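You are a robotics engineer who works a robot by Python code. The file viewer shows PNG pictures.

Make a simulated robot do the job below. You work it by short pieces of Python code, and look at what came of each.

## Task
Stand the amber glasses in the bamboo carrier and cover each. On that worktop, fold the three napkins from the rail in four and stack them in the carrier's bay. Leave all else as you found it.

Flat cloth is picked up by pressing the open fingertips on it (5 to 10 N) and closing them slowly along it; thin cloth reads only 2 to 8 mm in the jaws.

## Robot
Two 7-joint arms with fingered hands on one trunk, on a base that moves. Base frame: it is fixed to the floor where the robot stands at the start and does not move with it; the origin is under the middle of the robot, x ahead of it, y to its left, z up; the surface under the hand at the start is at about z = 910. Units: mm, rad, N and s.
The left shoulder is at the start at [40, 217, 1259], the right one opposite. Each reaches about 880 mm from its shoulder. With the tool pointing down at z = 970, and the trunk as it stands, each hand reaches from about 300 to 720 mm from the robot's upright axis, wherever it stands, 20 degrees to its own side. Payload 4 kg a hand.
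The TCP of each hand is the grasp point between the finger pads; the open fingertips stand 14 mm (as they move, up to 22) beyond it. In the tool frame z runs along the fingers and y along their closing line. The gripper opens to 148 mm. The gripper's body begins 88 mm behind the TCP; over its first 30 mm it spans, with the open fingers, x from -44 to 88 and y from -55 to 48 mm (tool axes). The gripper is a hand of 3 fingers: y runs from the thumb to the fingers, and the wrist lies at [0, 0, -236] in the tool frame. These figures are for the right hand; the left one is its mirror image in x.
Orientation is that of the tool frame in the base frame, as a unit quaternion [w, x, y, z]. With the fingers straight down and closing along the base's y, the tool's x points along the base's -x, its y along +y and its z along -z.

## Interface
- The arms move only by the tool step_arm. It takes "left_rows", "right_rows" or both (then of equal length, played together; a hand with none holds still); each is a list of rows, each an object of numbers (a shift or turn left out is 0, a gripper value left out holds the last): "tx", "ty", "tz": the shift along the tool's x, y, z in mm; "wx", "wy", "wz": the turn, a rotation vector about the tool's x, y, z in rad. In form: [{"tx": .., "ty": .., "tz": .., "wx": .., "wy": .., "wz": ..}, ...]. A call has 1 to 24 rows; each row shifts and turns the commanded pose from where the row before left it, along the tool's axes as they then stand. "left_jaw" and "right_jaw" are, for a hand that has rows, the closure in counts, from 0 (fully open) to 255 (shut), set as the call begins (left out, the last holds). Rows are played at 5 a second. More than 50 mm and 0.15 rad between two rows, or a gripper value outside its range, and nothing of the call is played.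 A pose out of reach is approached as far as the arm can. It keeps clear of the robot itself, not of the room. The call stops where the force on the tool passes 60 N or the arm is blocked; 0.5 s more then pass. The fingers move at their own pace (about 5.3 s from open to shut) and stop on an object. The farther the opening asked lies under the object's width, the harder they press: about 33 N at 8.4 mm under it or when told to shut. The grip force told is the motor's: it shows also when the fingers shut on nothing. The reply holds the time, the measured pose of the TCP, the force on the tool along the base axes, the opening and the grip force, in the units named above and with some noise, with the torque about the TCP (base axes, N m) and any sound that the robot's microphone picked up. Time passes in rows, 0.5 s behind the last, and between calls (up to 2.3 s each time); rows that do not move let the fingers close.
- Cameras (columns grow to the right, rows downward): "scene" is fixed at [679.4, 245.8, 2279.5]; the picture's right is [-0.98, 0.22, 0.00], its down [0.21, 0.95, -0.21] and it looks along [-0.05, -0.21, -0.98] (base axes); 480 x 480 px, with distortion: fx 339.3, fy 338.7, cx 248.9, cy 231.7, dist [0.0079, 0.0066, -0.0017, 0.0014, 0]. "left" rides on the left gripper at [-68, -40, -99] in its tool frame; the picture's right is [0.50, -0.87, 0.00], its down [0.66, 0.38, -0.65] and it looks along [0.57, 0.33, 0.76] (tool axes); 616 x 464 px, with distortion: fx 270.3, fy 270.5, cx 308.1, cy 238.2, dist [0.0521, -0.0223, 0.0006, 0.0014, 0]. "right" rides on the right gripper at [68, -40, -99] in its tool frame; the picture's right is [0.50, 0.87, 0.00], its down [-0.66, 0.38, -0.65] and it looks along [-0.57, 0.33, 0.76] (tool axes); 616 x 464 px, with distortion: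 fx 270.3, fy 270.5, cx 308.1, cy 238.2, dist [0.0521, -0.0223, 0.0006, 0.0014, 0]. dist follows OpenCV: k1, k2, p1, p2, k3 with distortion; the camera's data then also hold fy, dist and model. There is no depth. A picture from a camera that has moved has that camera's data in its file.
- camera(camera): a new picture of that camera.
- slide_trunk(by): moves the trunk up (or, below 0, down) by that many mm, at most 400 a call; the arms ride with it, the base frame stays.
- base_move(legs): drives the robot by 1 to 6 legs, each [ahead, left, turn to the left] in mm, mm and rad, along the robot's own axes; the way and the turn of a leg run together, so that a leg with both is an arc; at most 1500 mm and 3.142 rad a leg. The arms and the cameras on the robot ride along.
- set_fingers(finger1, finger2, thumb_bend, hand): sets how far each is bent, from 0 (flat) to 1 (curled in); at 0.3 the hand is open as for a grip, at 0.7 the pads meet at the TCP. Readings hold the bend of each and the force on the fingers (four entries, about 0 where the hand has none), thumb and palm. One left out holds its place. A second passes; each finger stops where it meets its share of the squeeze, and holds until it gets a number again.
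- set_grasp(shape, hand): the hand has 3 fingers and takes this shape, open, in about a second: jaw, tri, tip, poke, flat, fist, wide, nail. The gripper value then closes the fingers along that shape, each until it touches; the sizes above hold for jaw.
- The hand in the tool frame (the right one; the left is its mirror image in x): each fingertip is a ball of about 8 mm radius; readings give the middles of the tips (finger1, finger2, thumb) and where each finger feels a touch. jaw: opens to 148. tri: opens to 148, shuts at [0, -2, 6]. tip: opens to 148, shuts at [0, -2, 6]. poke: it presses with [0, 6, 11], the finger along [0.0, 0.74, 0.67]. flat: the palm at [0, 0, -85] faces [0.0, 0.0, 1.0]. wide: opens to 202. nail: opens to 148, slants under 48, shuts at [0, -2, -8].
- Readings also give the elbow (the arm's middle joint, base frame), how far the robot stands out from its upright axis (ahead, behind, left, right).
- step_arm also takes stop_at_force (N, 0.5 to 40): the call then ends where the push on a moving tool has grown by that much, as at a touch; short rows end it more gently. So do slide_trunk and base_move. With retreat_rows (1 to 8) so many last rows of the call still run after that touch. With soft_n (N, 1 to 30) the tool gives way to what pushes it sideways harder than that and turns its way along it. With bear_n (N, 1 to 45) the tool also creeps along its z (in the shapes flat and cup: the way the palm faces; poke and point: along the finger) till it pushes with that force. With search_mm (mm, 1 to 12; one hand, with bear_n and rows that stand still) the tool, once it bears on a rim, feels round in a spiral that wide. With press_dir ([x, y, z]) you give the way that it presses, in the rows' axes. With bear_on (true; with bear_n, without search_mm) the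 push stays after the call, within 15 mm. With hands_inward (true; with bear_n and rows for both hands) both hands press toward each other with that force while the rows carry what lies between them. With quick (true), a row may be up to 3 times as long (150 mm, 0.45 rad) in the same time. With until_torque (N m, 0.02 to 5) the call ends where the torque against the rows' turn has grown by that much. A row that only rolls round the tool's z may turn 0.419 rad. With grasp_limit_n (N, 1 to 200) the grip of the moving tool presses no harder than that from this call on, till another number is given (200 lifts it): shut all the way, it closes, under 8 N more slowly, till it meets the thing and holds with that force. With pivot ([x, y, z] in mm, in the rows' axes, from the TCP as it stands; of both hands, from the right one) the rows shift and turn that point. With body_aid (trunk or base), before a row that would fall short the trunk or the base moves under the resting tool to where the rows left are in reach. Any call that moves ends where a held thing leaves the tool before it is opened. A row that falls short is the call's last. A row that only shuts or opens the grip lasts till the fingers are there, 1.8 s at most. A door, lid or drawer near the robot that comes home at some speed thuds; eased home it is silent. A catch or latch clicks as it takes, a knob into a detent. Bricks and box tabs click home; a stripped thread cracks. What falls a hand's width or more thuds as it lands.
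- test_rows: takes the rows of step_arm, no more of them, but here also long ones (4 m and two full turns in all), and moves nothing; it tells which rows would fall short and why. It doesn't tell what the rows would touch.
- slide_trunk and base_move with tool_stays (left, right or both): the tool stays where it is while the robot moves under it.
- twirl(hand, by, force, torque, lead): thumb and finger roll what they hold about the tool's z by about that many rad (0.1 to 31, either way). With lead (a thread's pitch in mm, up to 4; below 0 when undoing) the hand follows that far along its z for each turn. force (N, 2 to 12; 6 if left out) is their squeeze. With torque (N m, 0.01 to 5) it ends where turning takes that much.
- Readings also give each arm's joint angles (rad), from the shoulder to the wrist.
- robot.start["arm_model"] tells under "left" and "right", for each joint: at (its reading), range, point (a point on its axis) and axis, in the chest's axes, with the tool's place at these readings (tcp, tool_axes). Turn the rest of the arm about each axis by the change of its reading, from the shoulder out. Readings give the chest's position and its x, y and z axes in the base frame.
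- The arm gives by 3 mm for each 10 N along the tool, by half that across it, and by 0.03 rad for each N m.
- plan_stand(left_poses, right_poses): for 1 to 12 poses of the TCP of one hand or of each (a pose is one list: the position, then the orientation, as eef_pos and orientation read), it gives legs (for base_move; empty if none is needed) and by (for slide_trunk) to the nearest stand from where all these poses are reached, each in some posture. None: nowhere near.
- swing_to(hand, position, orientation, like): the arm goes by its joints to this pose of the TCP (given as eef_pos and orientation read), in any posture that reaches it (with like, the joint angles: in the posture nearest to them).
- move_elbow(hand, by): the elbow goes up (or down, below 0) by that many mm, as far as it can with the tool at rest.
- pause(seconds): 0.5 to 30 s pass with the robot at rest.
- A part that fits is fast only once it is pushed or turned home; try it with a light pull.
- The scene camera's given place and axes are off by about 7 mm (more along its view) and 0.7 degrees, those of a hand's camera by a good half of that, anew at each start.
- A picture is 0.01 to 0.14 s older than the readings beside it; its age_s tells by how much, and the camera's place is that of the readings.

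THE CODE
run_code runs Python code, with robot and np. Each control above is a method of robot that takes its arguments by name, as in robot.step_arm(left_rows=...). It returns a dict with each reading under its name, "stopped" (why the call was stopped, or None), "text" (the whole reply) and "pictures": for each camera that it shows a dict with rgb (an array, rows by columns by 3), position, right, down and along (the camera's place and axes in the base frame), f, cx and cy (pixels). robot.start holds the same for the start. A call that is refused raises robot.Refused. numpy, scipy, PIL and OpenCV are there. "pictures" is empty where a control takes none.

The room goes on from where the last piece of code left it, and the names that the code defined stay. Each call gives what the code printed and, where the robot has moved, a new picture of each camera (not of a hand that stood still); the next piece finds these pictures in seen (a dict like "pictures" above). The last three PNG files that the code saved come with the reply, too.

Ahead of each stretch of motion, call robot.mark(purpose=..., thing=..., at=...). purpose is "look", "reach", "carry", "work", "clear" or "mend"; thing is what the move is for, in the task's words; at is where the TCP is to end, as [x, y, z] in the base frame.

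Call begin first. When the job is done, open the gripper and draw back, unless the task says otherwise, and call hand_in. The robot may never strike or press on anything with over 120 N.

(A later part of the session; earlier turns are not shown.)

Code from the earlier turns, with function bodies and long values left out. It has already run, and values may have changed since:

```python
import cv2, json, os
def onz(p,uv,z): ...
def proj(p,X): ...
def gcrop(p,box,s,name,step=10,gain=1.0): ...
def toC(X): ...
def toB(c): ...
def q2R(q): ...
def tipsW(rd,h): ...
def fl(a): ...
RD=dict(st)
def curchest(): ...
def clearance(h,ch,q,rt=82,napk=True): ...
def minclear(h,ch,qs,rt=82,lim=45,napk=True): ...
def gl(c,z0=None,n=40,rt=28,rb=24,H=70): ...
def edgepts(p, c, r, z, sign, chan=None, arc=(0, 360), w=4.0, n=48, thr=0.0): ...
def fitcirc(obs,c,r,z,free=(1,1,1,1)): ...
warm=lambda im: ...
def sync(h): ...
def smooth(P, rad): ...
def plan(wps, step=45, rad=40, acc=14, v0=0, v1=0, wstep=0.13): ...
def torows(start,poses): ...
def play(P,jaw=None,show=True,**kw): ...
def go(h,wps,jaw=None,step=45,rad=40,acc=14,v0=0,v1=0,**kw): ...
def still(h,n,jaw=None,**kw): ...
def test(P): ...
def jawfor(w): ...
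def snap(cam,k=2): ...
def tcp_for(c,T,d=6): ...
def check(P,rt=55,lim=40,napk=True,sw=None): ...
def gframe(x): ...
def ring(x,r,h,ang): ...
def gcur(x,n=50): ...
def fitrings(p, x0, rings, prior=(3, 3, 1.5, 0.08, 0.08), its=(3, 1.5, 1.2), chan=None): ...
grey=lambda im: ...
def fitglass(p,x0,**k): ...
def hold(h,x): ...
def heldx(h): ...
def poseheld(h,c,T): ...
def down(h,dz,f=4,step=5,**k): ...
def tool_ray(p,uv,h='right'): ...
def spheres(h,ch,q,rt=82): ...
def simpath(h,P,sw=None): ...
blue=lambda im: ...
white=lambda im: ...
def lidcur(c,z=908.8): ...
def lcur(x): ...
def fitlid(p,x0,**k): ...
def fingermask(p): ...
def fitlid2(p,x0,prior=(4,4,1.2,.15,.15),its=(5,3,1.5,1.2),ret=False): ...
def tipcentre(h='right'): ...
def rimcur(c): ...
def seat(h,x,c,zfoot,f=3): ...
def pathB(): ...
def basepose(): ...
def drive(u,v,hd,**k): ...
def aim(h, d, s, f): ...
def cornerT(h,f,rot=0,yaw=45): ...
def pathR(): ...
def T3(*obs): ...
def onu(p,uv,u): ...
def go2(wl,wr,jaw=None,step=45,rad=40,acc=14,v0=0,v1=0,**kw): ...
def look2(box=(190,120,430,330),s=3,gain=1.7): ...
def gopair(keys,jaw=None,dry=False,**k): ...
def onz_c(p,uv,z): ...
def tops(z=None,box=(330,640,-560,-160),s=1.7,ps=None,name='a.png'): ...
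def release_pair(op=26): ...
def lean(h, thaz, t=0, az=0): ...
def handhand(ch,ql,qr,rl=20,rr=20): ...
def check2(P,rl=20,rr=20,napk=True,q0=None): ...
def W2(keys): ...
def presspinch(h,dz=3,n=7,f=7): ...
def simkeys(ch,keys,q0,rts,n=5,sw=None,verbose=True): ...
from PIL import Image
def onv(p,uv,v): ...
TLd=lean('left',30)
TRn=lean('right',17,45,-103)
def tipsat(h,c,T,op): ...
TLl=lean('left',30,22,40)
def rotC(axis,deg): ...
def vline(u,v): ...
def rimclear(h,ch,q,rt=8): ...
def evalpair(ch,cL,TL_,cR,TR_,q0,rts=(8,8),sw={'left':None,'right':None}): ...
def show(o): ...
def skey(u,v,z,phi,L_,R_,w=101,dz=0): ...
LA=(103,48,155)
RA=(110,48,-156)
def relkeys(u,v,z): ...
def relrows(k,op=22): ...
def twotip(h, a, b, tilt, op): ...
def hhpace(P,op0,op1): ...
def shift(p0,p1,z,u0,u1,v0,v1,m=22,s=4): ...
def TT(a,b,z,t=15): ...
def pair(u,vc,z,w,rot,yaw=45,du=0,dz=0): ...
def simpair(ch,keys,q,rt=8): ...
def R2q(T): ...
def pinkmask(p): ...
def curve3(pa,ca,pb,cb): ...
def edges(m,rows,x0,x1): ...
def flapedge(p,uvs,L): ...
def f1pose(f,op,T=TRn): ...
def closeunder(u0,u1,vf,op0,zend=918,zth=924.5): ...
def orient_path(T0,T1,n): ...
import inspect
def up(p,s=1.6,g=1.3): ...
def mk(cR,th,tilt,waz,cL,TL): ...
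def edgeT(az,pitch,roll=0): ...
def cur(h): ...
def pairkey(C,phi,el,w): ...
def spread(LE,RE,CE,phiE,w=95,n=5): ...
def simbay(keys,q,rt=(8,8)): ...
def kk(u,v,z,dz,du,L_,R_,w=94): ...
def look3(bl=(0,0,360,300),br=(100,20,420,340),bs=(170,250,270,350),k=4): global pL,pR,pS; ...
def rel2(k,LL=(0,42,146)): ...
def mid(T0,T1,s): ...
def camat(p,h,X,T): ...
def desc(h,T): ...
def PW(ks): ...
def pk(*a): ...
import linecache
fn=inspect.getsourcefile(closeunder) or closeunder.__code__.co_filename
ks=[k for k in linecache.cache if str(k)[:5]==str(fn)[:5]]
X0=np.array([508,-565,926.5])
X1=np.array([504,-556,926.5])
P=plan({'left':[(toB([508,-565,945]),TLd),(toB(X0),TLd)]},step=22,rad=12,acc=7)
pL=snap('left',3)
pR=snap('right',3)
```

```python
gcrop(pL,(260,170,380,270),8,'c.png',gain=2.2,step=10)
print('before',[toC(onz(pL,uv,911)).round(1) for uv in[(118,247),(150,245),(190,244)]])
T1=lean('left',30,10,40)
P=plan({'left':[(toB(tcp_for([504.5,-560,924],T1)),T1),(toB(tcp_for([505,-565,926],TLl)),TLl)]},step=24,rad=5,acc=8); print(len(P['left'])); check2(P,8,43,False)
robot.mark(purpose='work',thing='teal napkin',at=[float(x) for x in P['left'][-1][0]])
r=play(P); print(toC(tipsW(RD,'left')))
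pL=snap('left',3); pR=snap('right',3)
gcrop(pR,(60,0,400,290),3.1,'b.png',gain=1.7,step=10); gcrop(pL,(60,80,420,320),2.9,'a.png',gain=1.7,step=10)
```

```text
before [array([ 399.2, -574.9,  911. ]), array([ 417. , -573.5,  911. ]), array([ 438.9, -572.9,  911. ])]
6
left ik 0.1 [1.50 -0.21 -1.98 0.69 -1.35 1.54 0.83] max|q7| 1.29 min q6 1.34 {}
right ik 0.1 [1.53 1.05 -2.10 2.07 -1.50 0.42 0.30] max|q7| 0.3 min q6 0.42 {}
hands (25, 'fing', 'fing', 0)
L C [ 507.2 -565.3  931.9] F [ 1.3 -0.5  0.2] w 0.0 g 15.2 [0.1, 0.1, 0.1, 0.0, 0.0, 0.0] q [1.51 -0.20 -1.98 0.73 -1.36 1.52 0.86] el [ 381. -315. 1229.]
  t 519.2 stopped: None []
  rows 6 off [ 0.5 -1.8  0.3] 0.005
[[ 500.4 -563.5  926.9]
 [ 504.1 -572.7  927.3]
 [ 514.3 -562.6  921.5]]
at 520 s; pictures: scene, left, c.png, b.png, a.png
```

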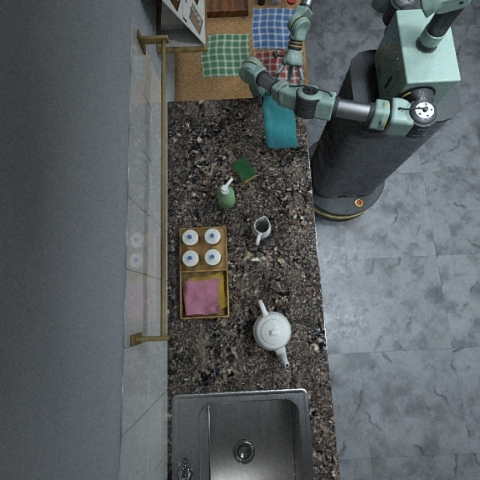

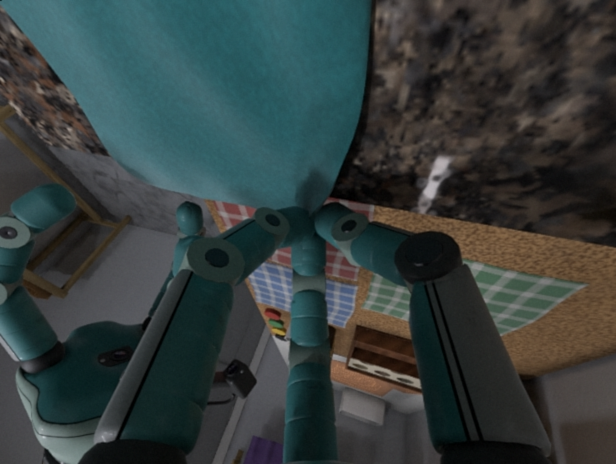

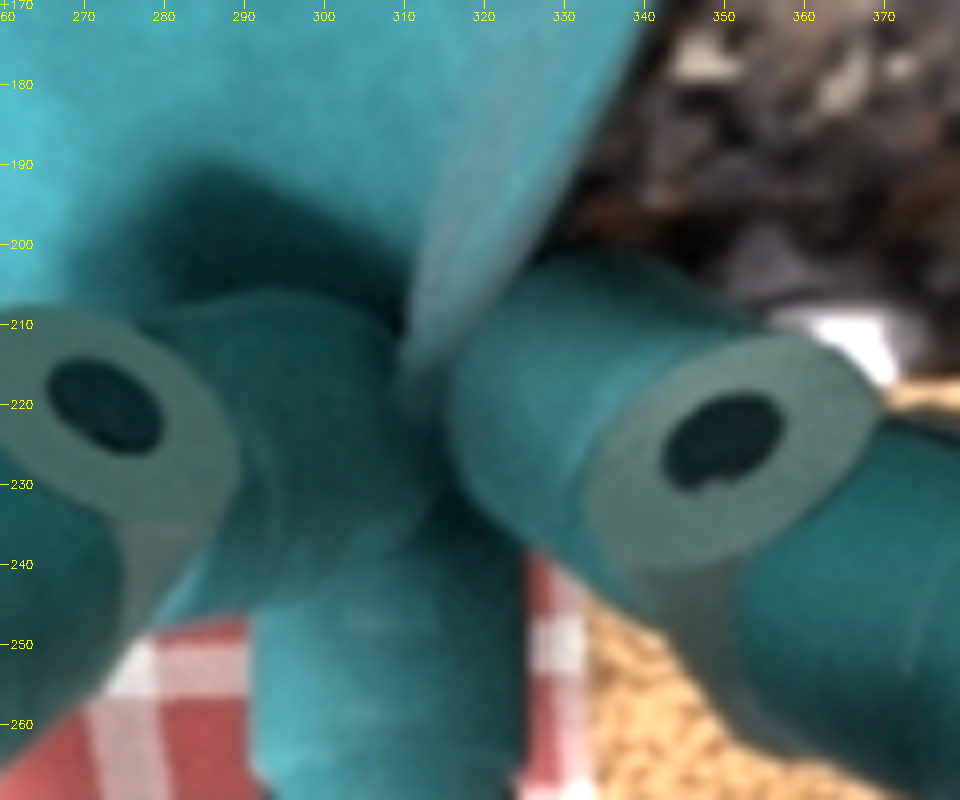

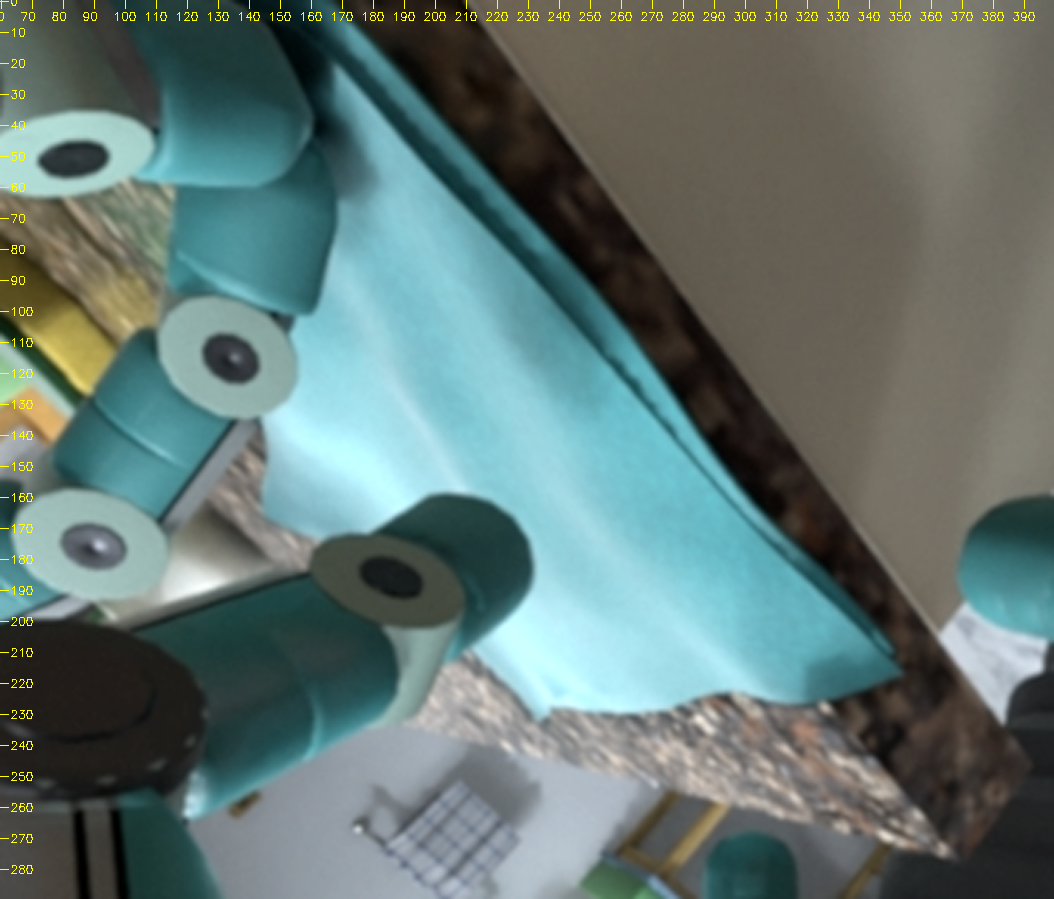

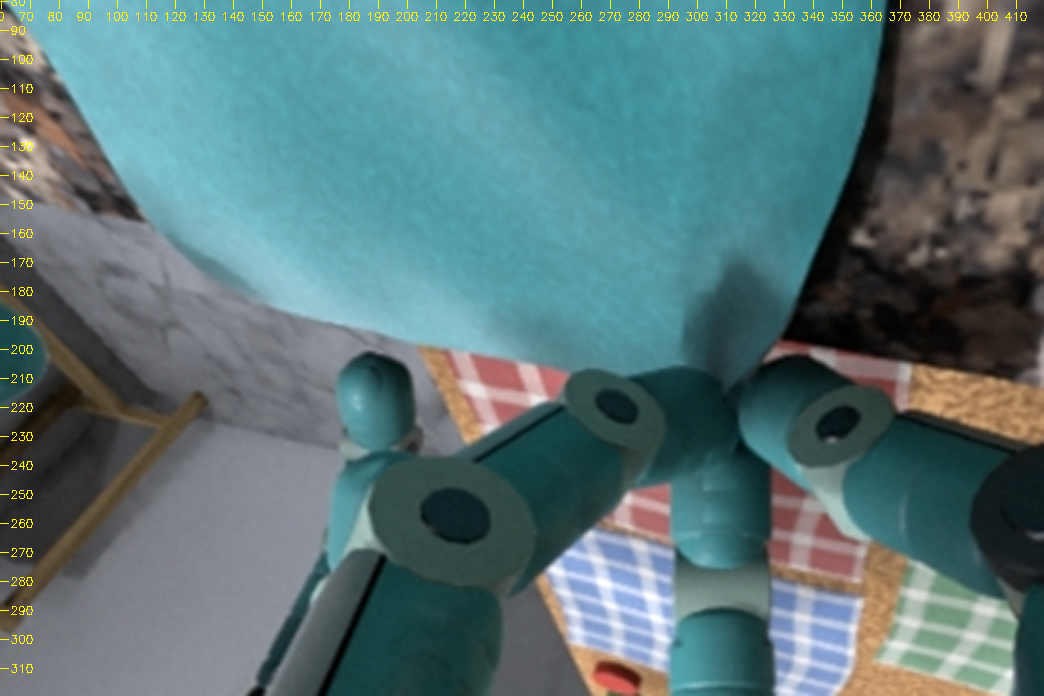

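```python
def enh(p,box,s,name,lo=1,hi=70,pts=()):
    x0,y0,x1,y1=box; a=p['rgb'][y0:y1,x0:x1].astype(float); l,h_=np.percentile(a[...,1],[lo,hi]); b=np.clip((a-l*.7)/(h_-l*.7),0,1)**0.8*255
    im=np.ascontiguousarray(cv2.resize(b.astype(np.uint8),None,fx=s,fy=s,interpolation=cv2.INTER_CUBIC))
    for X in pts:
        uv=(proj(p,X)-[x0,y0]+.5)*s; cv2.circle(im,(int(uv[0]),int(uv[1])),3,(255,0,0),-1)
    Image.fromarray(im).save(name)
pL=snap('left',10); pR=snap('right',6)
t=tipsW(RD,'left'); c=(t[0]+t[2])/2; Tz=q2R(RD['left_orientation'])[:,2]; f=(t[1]-c)/np.linalg.norm(t[1]-c)
enh(pL,(270,180,360,265),11,'a.png',pts=[c,c-Tz*8,c-Tz*8+f*10,t[0],t[2]])
enh(pR,(90,0,220,110),7,'b.png',hi=85)
print([onv(pR,(350,217),v).round(1) for v in(-572,-576,-580)],[onu(pR,(350,217),u).round(1) for u in(392,395,398)])
```

```text
[array([ 381. , -572. ,  900.3]), array([ 383.1, -576. ,  902.6]), array([ 385.2, -580. ,  904.8])] [array([ 392. , -592.8,  912. ]), array([ 395. , -598.4,  915.2]), array([ 398. , -604.1,  918.4])]
at 524 s; pictures: a.png, b.png
```

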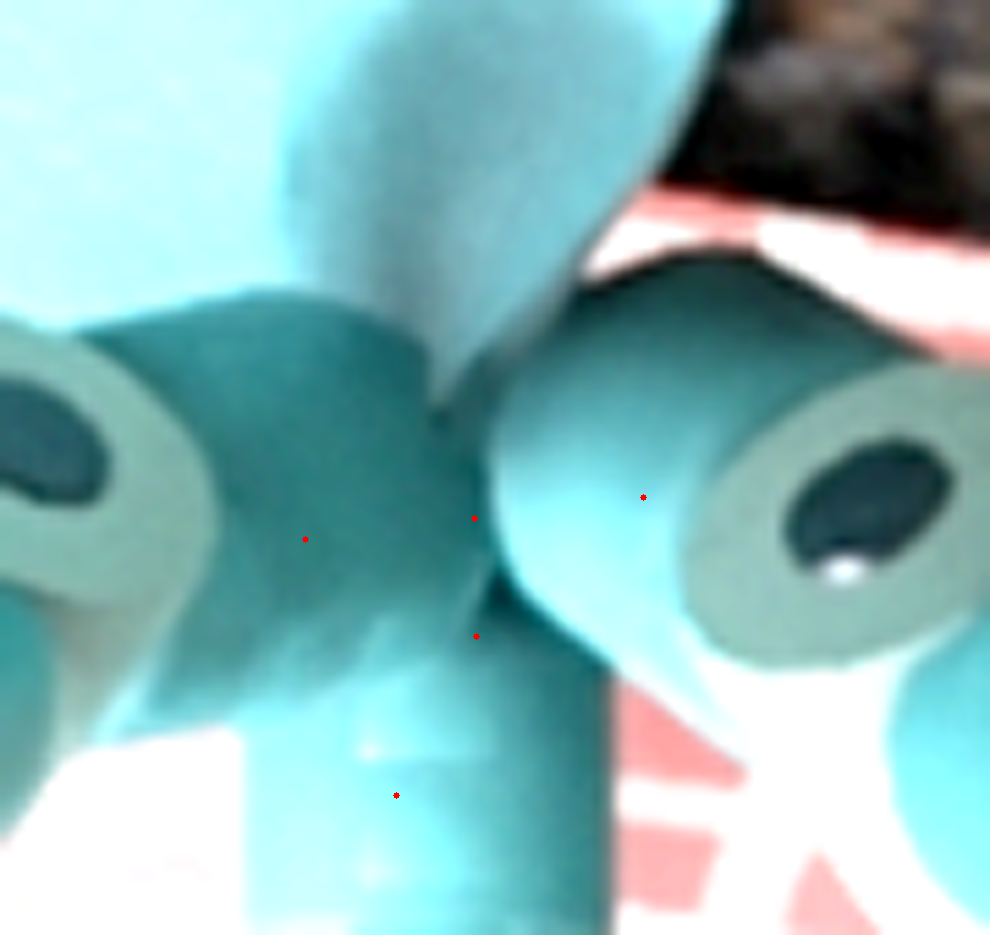

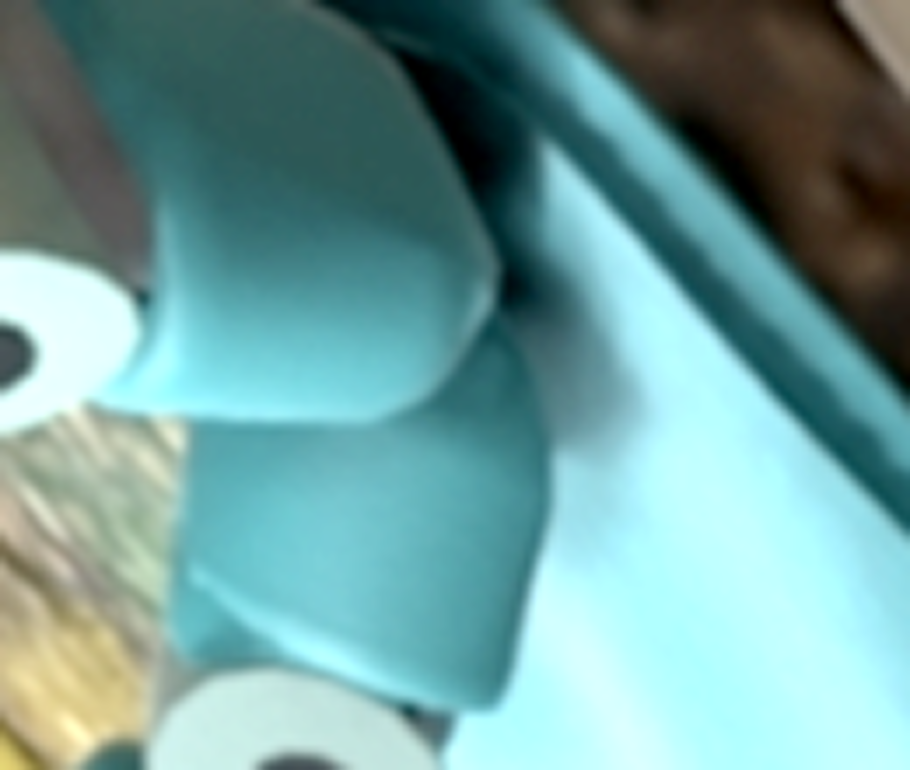

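```python
print('hem L',[toC(onz(pL,uv,911.5)).round(1) for uv in[(72,85),(88,112),(100,136),(109,155)]])
print('table edge L',[toC(onz(pL,uv,908.6)).round(1) for uv in[(62,149),(100,155),(340,199),(400,210)]])
print('hem R',[toC(onz(pR,uv,911)).round(1) for uv in[(297,223),(312,226),(327,226)]])
endR=[(350,217),(330,196),(310,175),(290,150),(265,122),(240,97),(210,64),(180,33)]
endL=[(109,155),(120,167),(135,177),(155,186),(180,192),(205,198),(230,202),(255,207)]
curve3(pR,endR,pL,endL)
print(toC(RD['left_eef_pos']),toC(tipsW(RD,'right')))
tops(911,(340,580,-620,-260),1.7,name='c.png')
```

```text
hem L [array([ 395. , -515.5,  911.5]), array([ 392.9, -528. ,  911.5]), array([ 389. , -541.4,  911.5]), array([ 385. , -553.9,  911.5])]
table edge L [array([ 343.8, -559.4,  908.6]), array([ 372.8, -558.3,  908.6]), array([ 517. , -557.1,  908.6]), array([ 545.5, -557.2,  908.6])]
hem R [array([ 387. , -526.2,  911. ]), array([ 384.1, -544.2,  911. ]), array([ 384.3, -562.6,  911. ])]
(350, 217) [141. 180.] [ 384.4 -578.5  904. ] 0.0
(330, 196) [163. 188.] [ 402.  -579.5  906.2] 0.0
(310, 175) [183. 193.] [ 417.4 -578.8  907.2] 0.1
(290, 150) [205. 198.] [ 432.9 -579.3  907.5] 0.0
(265, 122) [228. 202.] [ 449.3 -577.8  907.8] 0.0
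(240, 97) [248. 206.] [ 463.5 -576.2  908.9] 0.0
(210, 64) [255. 207.] [ 479.6 -575.7  909.9] 10.5
(180, 33) [255. 207.] [ 492.9 -577.2  912.2] 22.8
[ 507.2 -565.3  931.9] [[ 398.6 -611.9  899.9]
 [ 374.1 -559.9  946.1]
 [ 446.  -577.1  945.3]]
at 524 s; pictures: c.png
```

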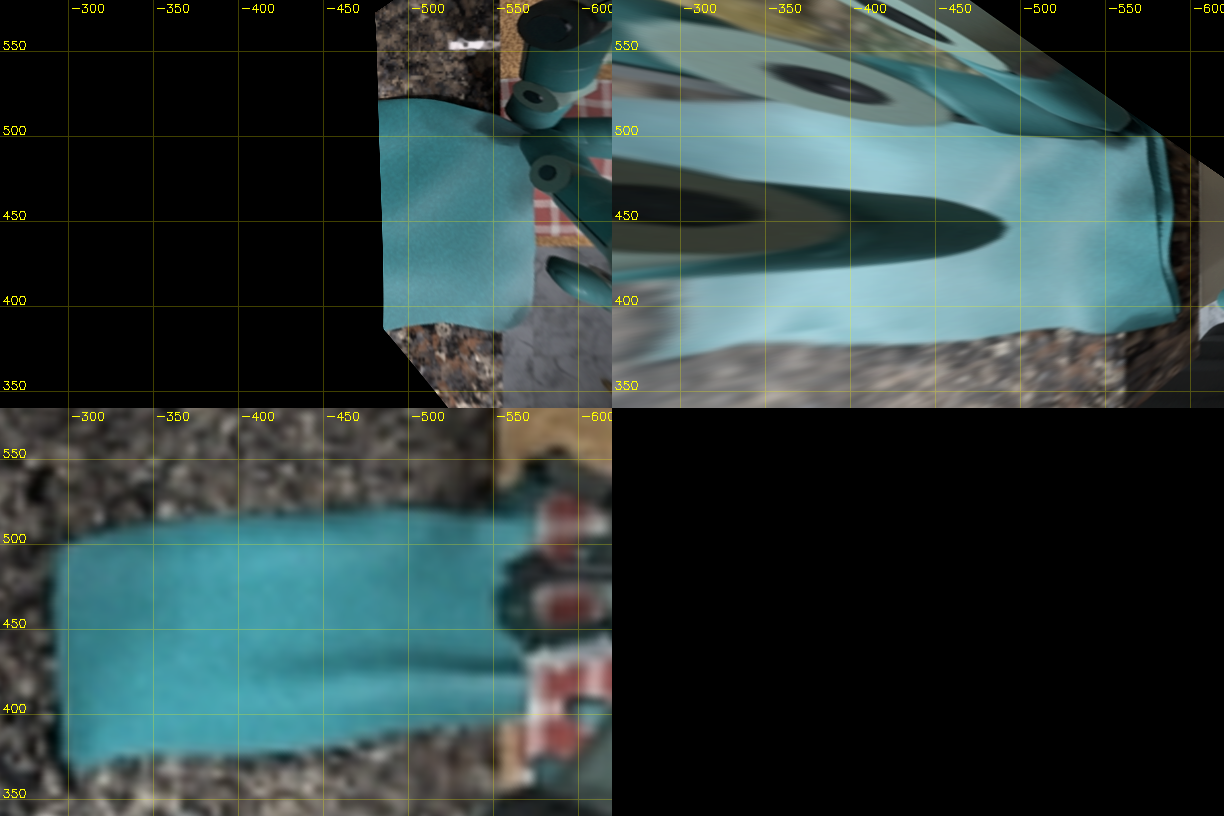

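```python
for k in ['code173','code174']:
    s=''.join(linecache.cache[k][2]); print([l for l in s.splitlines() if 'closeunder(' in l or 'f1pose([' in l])
P=plan({'right':[(toB(f1pose([396,-598,881],70)),TRn),(toB(f1pose([395,-568.5,879.5],70)),TRn)]},step=16,rad=12,acc=6); print(len(P['right'])); Qe=check2(P,8,43,False)
Pc={'right':closeunder(395,398,-569,70)}
robot.mark(purpose='reach',thing='teal napkin',at=[float(x) for x in Pc['right'][-1][0]])
r=play(P); print(toC(tipsW(RD,'right')))
pR=snap('right',2); gcrop(pR,(160,60,460,320),3.3,'a.png',gain=1.7,step=20)
if not r['stopped']:
    r=play(Pc,jaw=255,grasp_limit_n=15); print(toC(tipsW(RD,'right')))
    pL=snap('left',3); pR=snap('right',3)
    gcrop(pR,(160,60,460,320),3.3,'b.png',gain=1.7,step=20); gcrop(pL,(60,80,420,320),2.9,'c.png',gain=1.7,step=20)
```

```text
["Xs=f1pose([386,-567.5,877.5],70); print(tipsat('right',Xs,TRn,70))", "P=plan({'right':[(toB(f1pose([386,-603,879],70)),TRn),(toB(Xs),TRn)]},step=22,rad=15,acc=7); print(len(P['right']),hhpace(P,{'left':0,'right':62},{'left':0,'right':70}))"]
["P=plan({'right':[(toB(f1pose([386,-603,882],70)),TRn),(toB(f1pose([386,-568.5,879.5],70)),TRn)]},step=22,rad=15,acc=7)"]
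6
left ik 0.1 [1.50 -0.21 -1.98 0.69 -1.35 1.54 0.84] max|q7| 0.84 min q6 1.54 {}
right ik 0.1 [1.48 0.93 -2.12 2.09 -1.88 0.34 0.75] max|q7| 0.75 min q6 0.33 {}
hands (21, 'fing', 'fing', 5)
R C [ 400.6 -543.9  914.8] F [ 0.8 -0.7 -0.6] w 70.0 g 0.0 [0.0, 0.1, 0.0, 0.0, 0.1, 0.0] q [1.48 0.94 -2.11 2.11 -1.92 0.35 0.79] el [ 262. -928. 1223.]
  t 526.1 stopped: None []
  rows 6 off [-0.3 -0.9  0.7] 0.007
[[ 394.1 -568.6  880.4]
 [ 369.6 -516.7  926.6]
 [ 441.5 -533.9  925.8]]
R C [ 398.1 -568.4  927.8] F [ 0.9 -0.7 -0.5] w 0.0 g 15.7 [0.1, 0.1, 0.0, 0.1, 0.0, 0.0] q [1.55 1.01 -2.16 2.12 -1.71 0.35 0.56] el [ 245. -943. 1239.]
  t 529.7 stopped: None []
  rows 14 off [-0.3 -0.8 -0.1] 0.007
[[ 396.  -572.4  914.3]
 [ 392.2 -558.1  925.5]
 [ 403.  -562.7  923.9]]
at 530 s; pictures: scene, right, a.png, b.png, c.png
```

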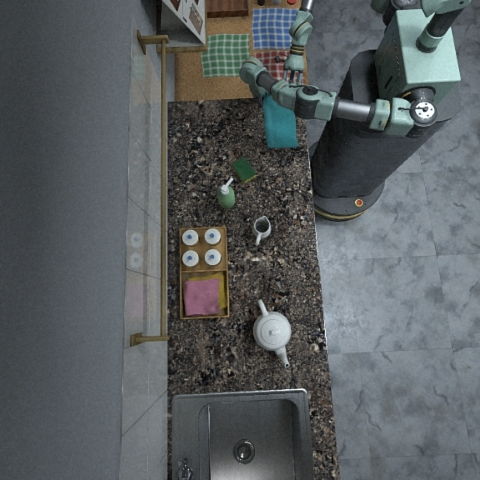

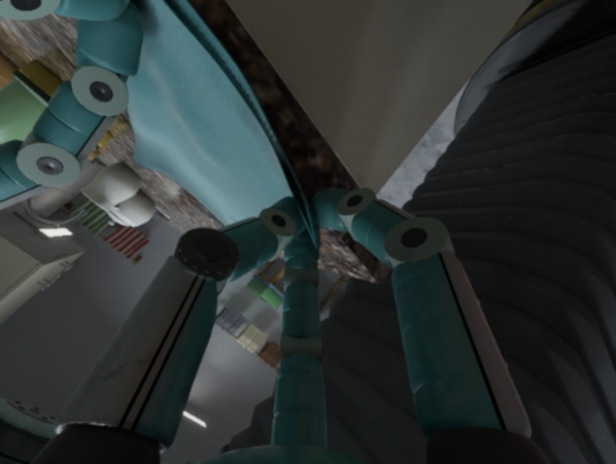

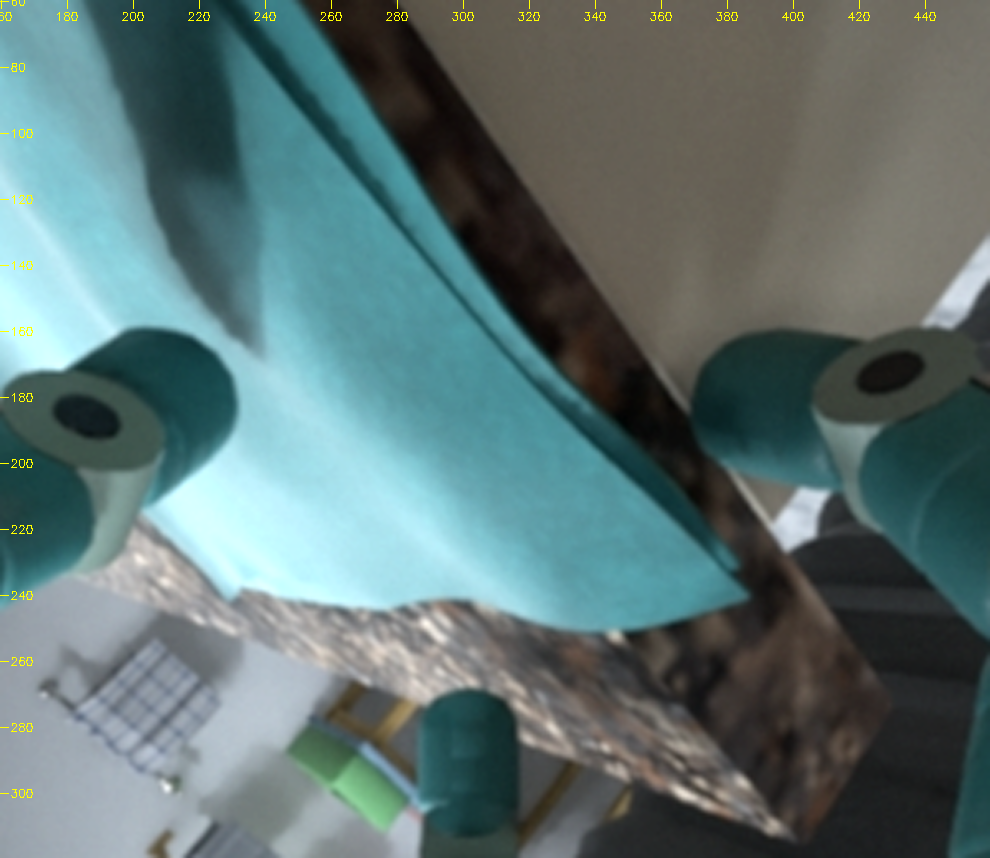

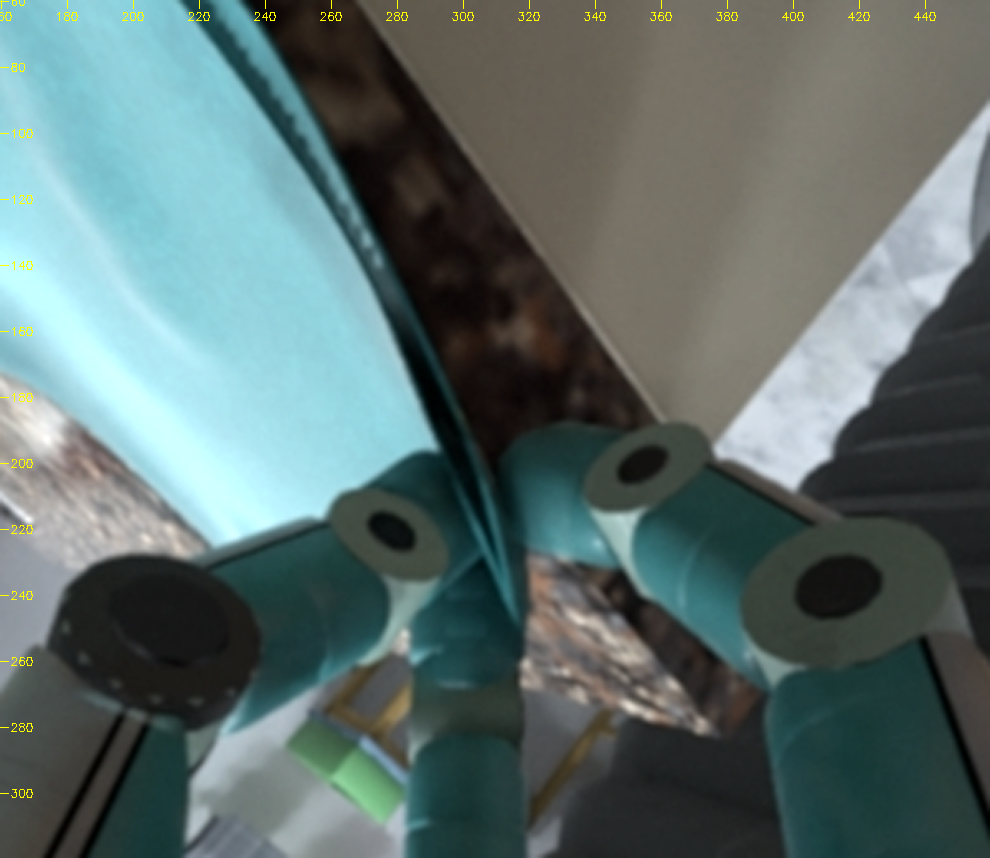

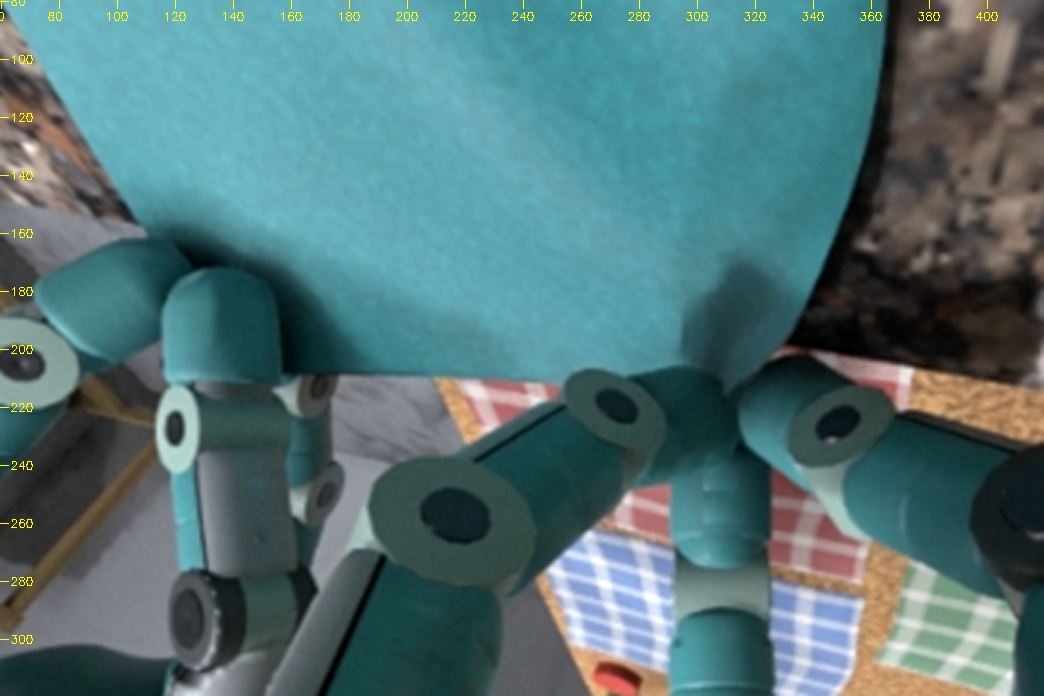

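```python
W=99
keys=[skey(451,-560,945,2,(31,23,43),(18,44,-105),w=102,dz=3),skey(455,-526,1025,14,(38,30,62),(28,38,-118),w=W,dz=3),skey(482,-480,1160,36,(56,42,100),(58,36,-148),w=W,dz=3),skey(516,-440,1255,62,(77,50,125),(86,46,-158),w=W,dz=3),skey(531,-411,1315,80,(91,55,141),(104,54,-156),w=W,dz=3)]
P=plan(W2(keys),step=26,acc=4,wstep=0.1,rad=30); print(len(P['left'])); check2(P,8,8,False); t=test(P); print(t[:40])
robot.mark(purpose='carry',thing='teal napkin',at=[float(x) for x in P['left'][-1][0]])
if t.startswith('every'):
    r=play(P)
    pL=snap('left',3); pR=snap('right',3); pS=snap('scene',3)
    Image.fromarray(up(pL,1.6,1.6)).save('a.png'); Image.fromarray(up(pR,1.6,1.5)).save('b.png')
```

```text
27
left ik 0.2 [2.25 0.75 -1.81 2.00 -1.88 0.92 2.79] max|q7| 2.79 min q6 0.84 {}
right ik 0.2 [2.54 0.45 -2.11 2.08 -2.05 0.89 -0.20] max|q7| 0.93 min q6 0.35 {}
hands (45, 'fing', 'fing', 26)
every row is in reach
left fingertips at
L C [ 516.  -466.1 1131.2] F [ 1.8 -0.7  2.1] w 0.0 g 14.6 [0.0, 0.1, 0.0, 0.1, 0.1, 0.1] q [1.80 0.46 -1.73 1.62 -1.35 1.05 1.63] el [ 363.  -80. 1332.]
R C [ 429.1 -520.  1128.3] F [ 0.4 -0.3 -0.7] w 0.0 g 15.4 [0.0, 0.1, 0.0, 0.0, 0.0, 0.0] q [2.18 0.71 -2.06 2.40 -2.16 1.00 0.70] el [ 278. -865. 1417.]
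  t 533.9 stopped: None []
  rows 13 off [-0.9 -2.4  0.2] 0.006
  rows 13 off [-1.1 -1.1  0.1] 0.004
L C [ 534.3 -362.  1320.5] F [ 1.4 -0.6  1.7] w 0.0 g 14.5 [0.1, 0.0, 0.1, 0.1, 0.1, 0.0] q [2.24 0.74 -1.78 2.01 -1.90 0.95 2.81] el [ 260.   11. 1435.]
R C [ 516.6 -463.6 1317. ] F [ 0.1  0.  -0.7] w 0.0 g 15.1 [0.1, 0.0, 0.0, 0.0, 0.0, 0.0] q [2.55 0.47 -2.10 2.10 -2.05 0.90 -0.20] el [ 230. -788. 1532.]
  t 538.1 stopped: None []
  rows 14 off [-1.5 -2.9  0.6] 0.002
  rows 14 off [-1.4 -1.9 -0. ] 0.004
at 538 s; pictures: scene, right, left, a.png, b.png
```

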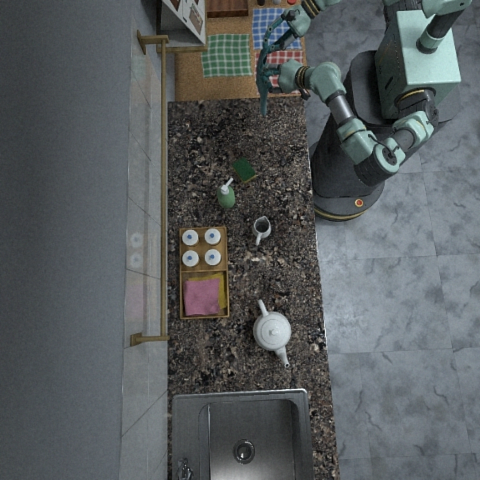

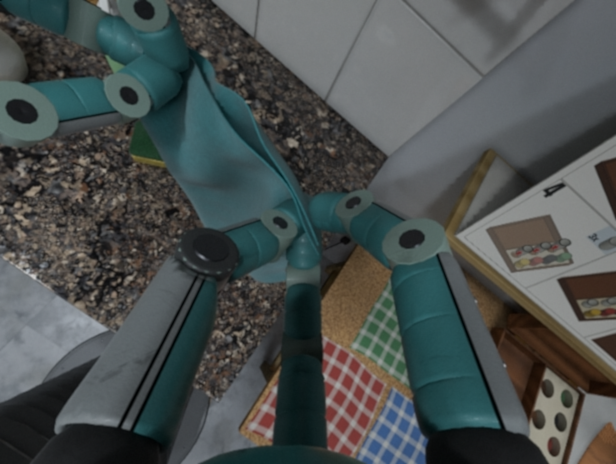

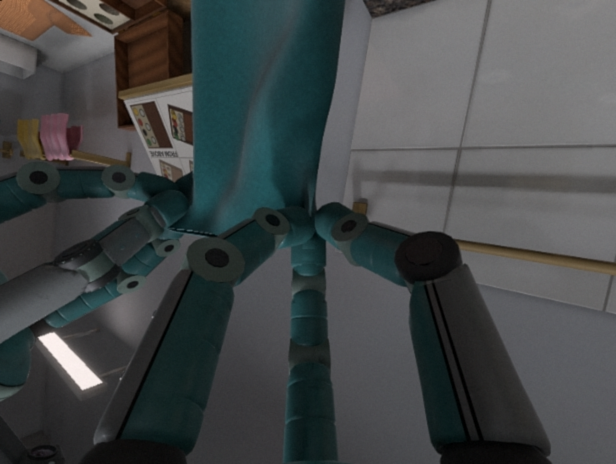

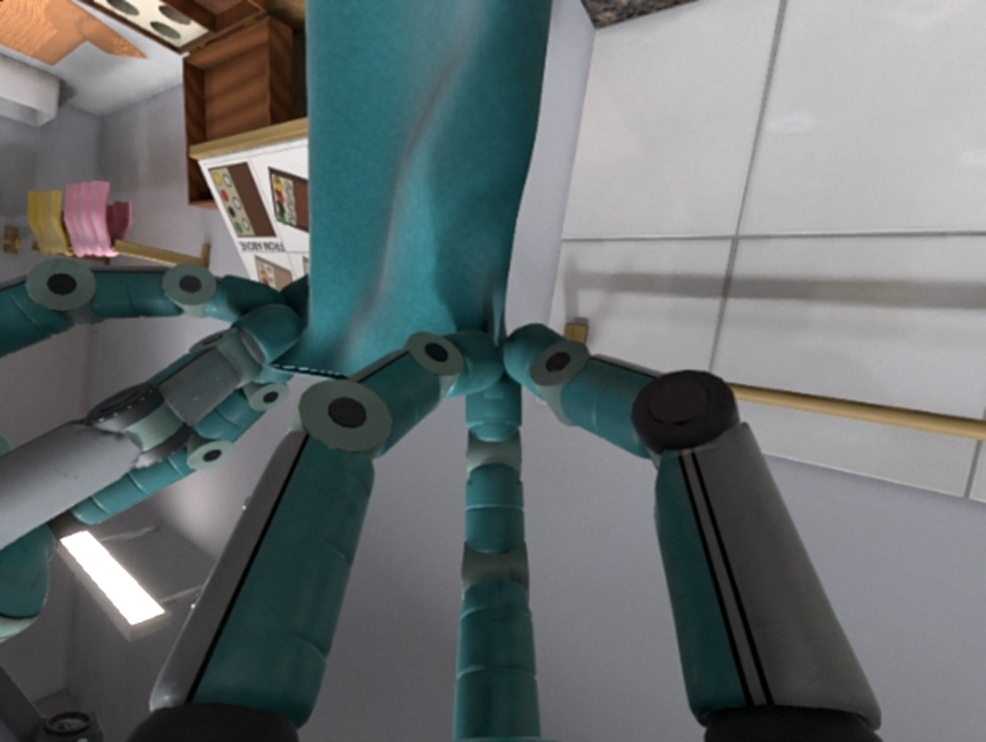

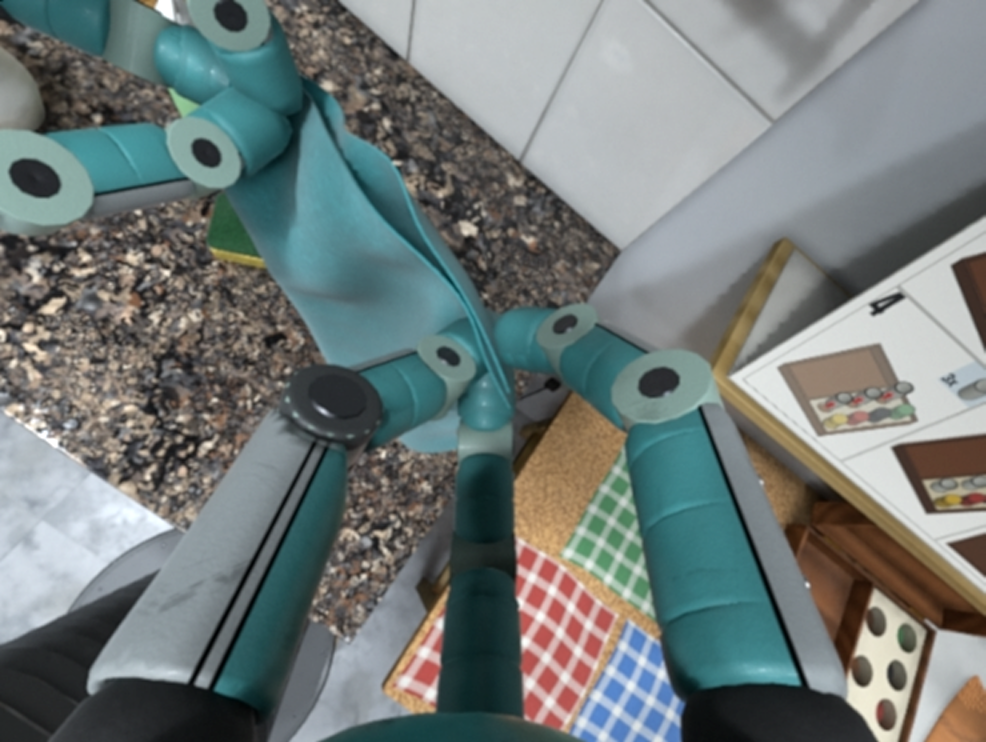

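```python
keys=[skey(655,316,1305,86,(99,53,149),(108,52,-155),w=W,dz=5),skey(735,321,1265,89,(103,50,154),(110,50,-155),w=W,dz=7),skey(748,322,1222,89,LA,RA,w=W,dz=7)]
robot.mark(purpose='carry',thing='teal napkin',at=[float(x) for x in W2(keys)['left'][-1][0]])
r=drive(23,293,0)
P=plan(W2(keys),step=24,acc=4,wstep=0.09); print(len(P['left'])); check2(P,8,8,False); t=test(P); print(t[:40])
if t.startswith('every') and not r['stopped']:
    r=play(P); pL=snap('left',2)
    look3(bl=(100,0,460,280),br=(100,20,420,340))
    print(toC(pL['position']),toC(pR['position']))
```

```text
L C [ 575.2  341.4 1321.1] F [1.7 0.3 2. ] w 0.0 g 14.8 [0.0, 0.0, 0.0, 0.0, 0.1, 0.0] q [2.24 0.74 -1.78 2.01 -1.90 0.95 2.81] el [ 306.  719. 1435.]
R C [ 555.9  240.1 1317.2] F [ 0.1  0.3 -0.3] w 0.0 g 15.1 [0.0, 0.1, 0.1, 0.0, 0.0, 0.1] q [2.55 0.47 -2.10 2.10 -2.05 0.90 -0.20] el [ 265.  -79. 1532.]
  t 542.5 stopped: None []
base [ 30.2 283.8  -0.8]
16
left ik 0.2 [2.00 0.49 -1.90 1.41 -1.87 0.91 2.62] max|q7| 2.8 min q6 0.91 {}
right ik 0.2 [2.11 0.21 -2.15 1.32 -1.70 0.72 -0.89] max|q7| 0.89 min q6 0.72 {}
hands (29, 'fing', 'fing', 14)
every row is in reach
left fingertips at
L C [ 745.4  375.6 1229.3] F [0.6 0.  1.6] w 0.0 g 15.1 [0.1, 0.0, 0.0, 0.0, 0.0, 0.0] q [2.00 0.51 -1.88 1.45 -1.90 0.93 2.63] el [ 381.  647. 1390.]
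R C [ 743.9  273.4 1222.3] F [ 0.2 -0.3  0. ] w 0.0 g 15.1 [0.0, 0.1, 0.0, 0.1, 0.0, 0.0] q [2.12 0.22 -2.14 1.35 -1.72 0.73 -0.87] el [ 384.    6. 1435.]
  t 546.7 stopped: None []
  rows 16 off [ 0.6  2.2 -0.2] 0.005
  rows 16 off [ 0.8  2.7 -0.2] 0.003
[ 624.4  420.4 1231.3] [ 709.7  292.5 1340.9]
at 547 s; pictures: scene, right, left, a.png, b.png, c.png
```

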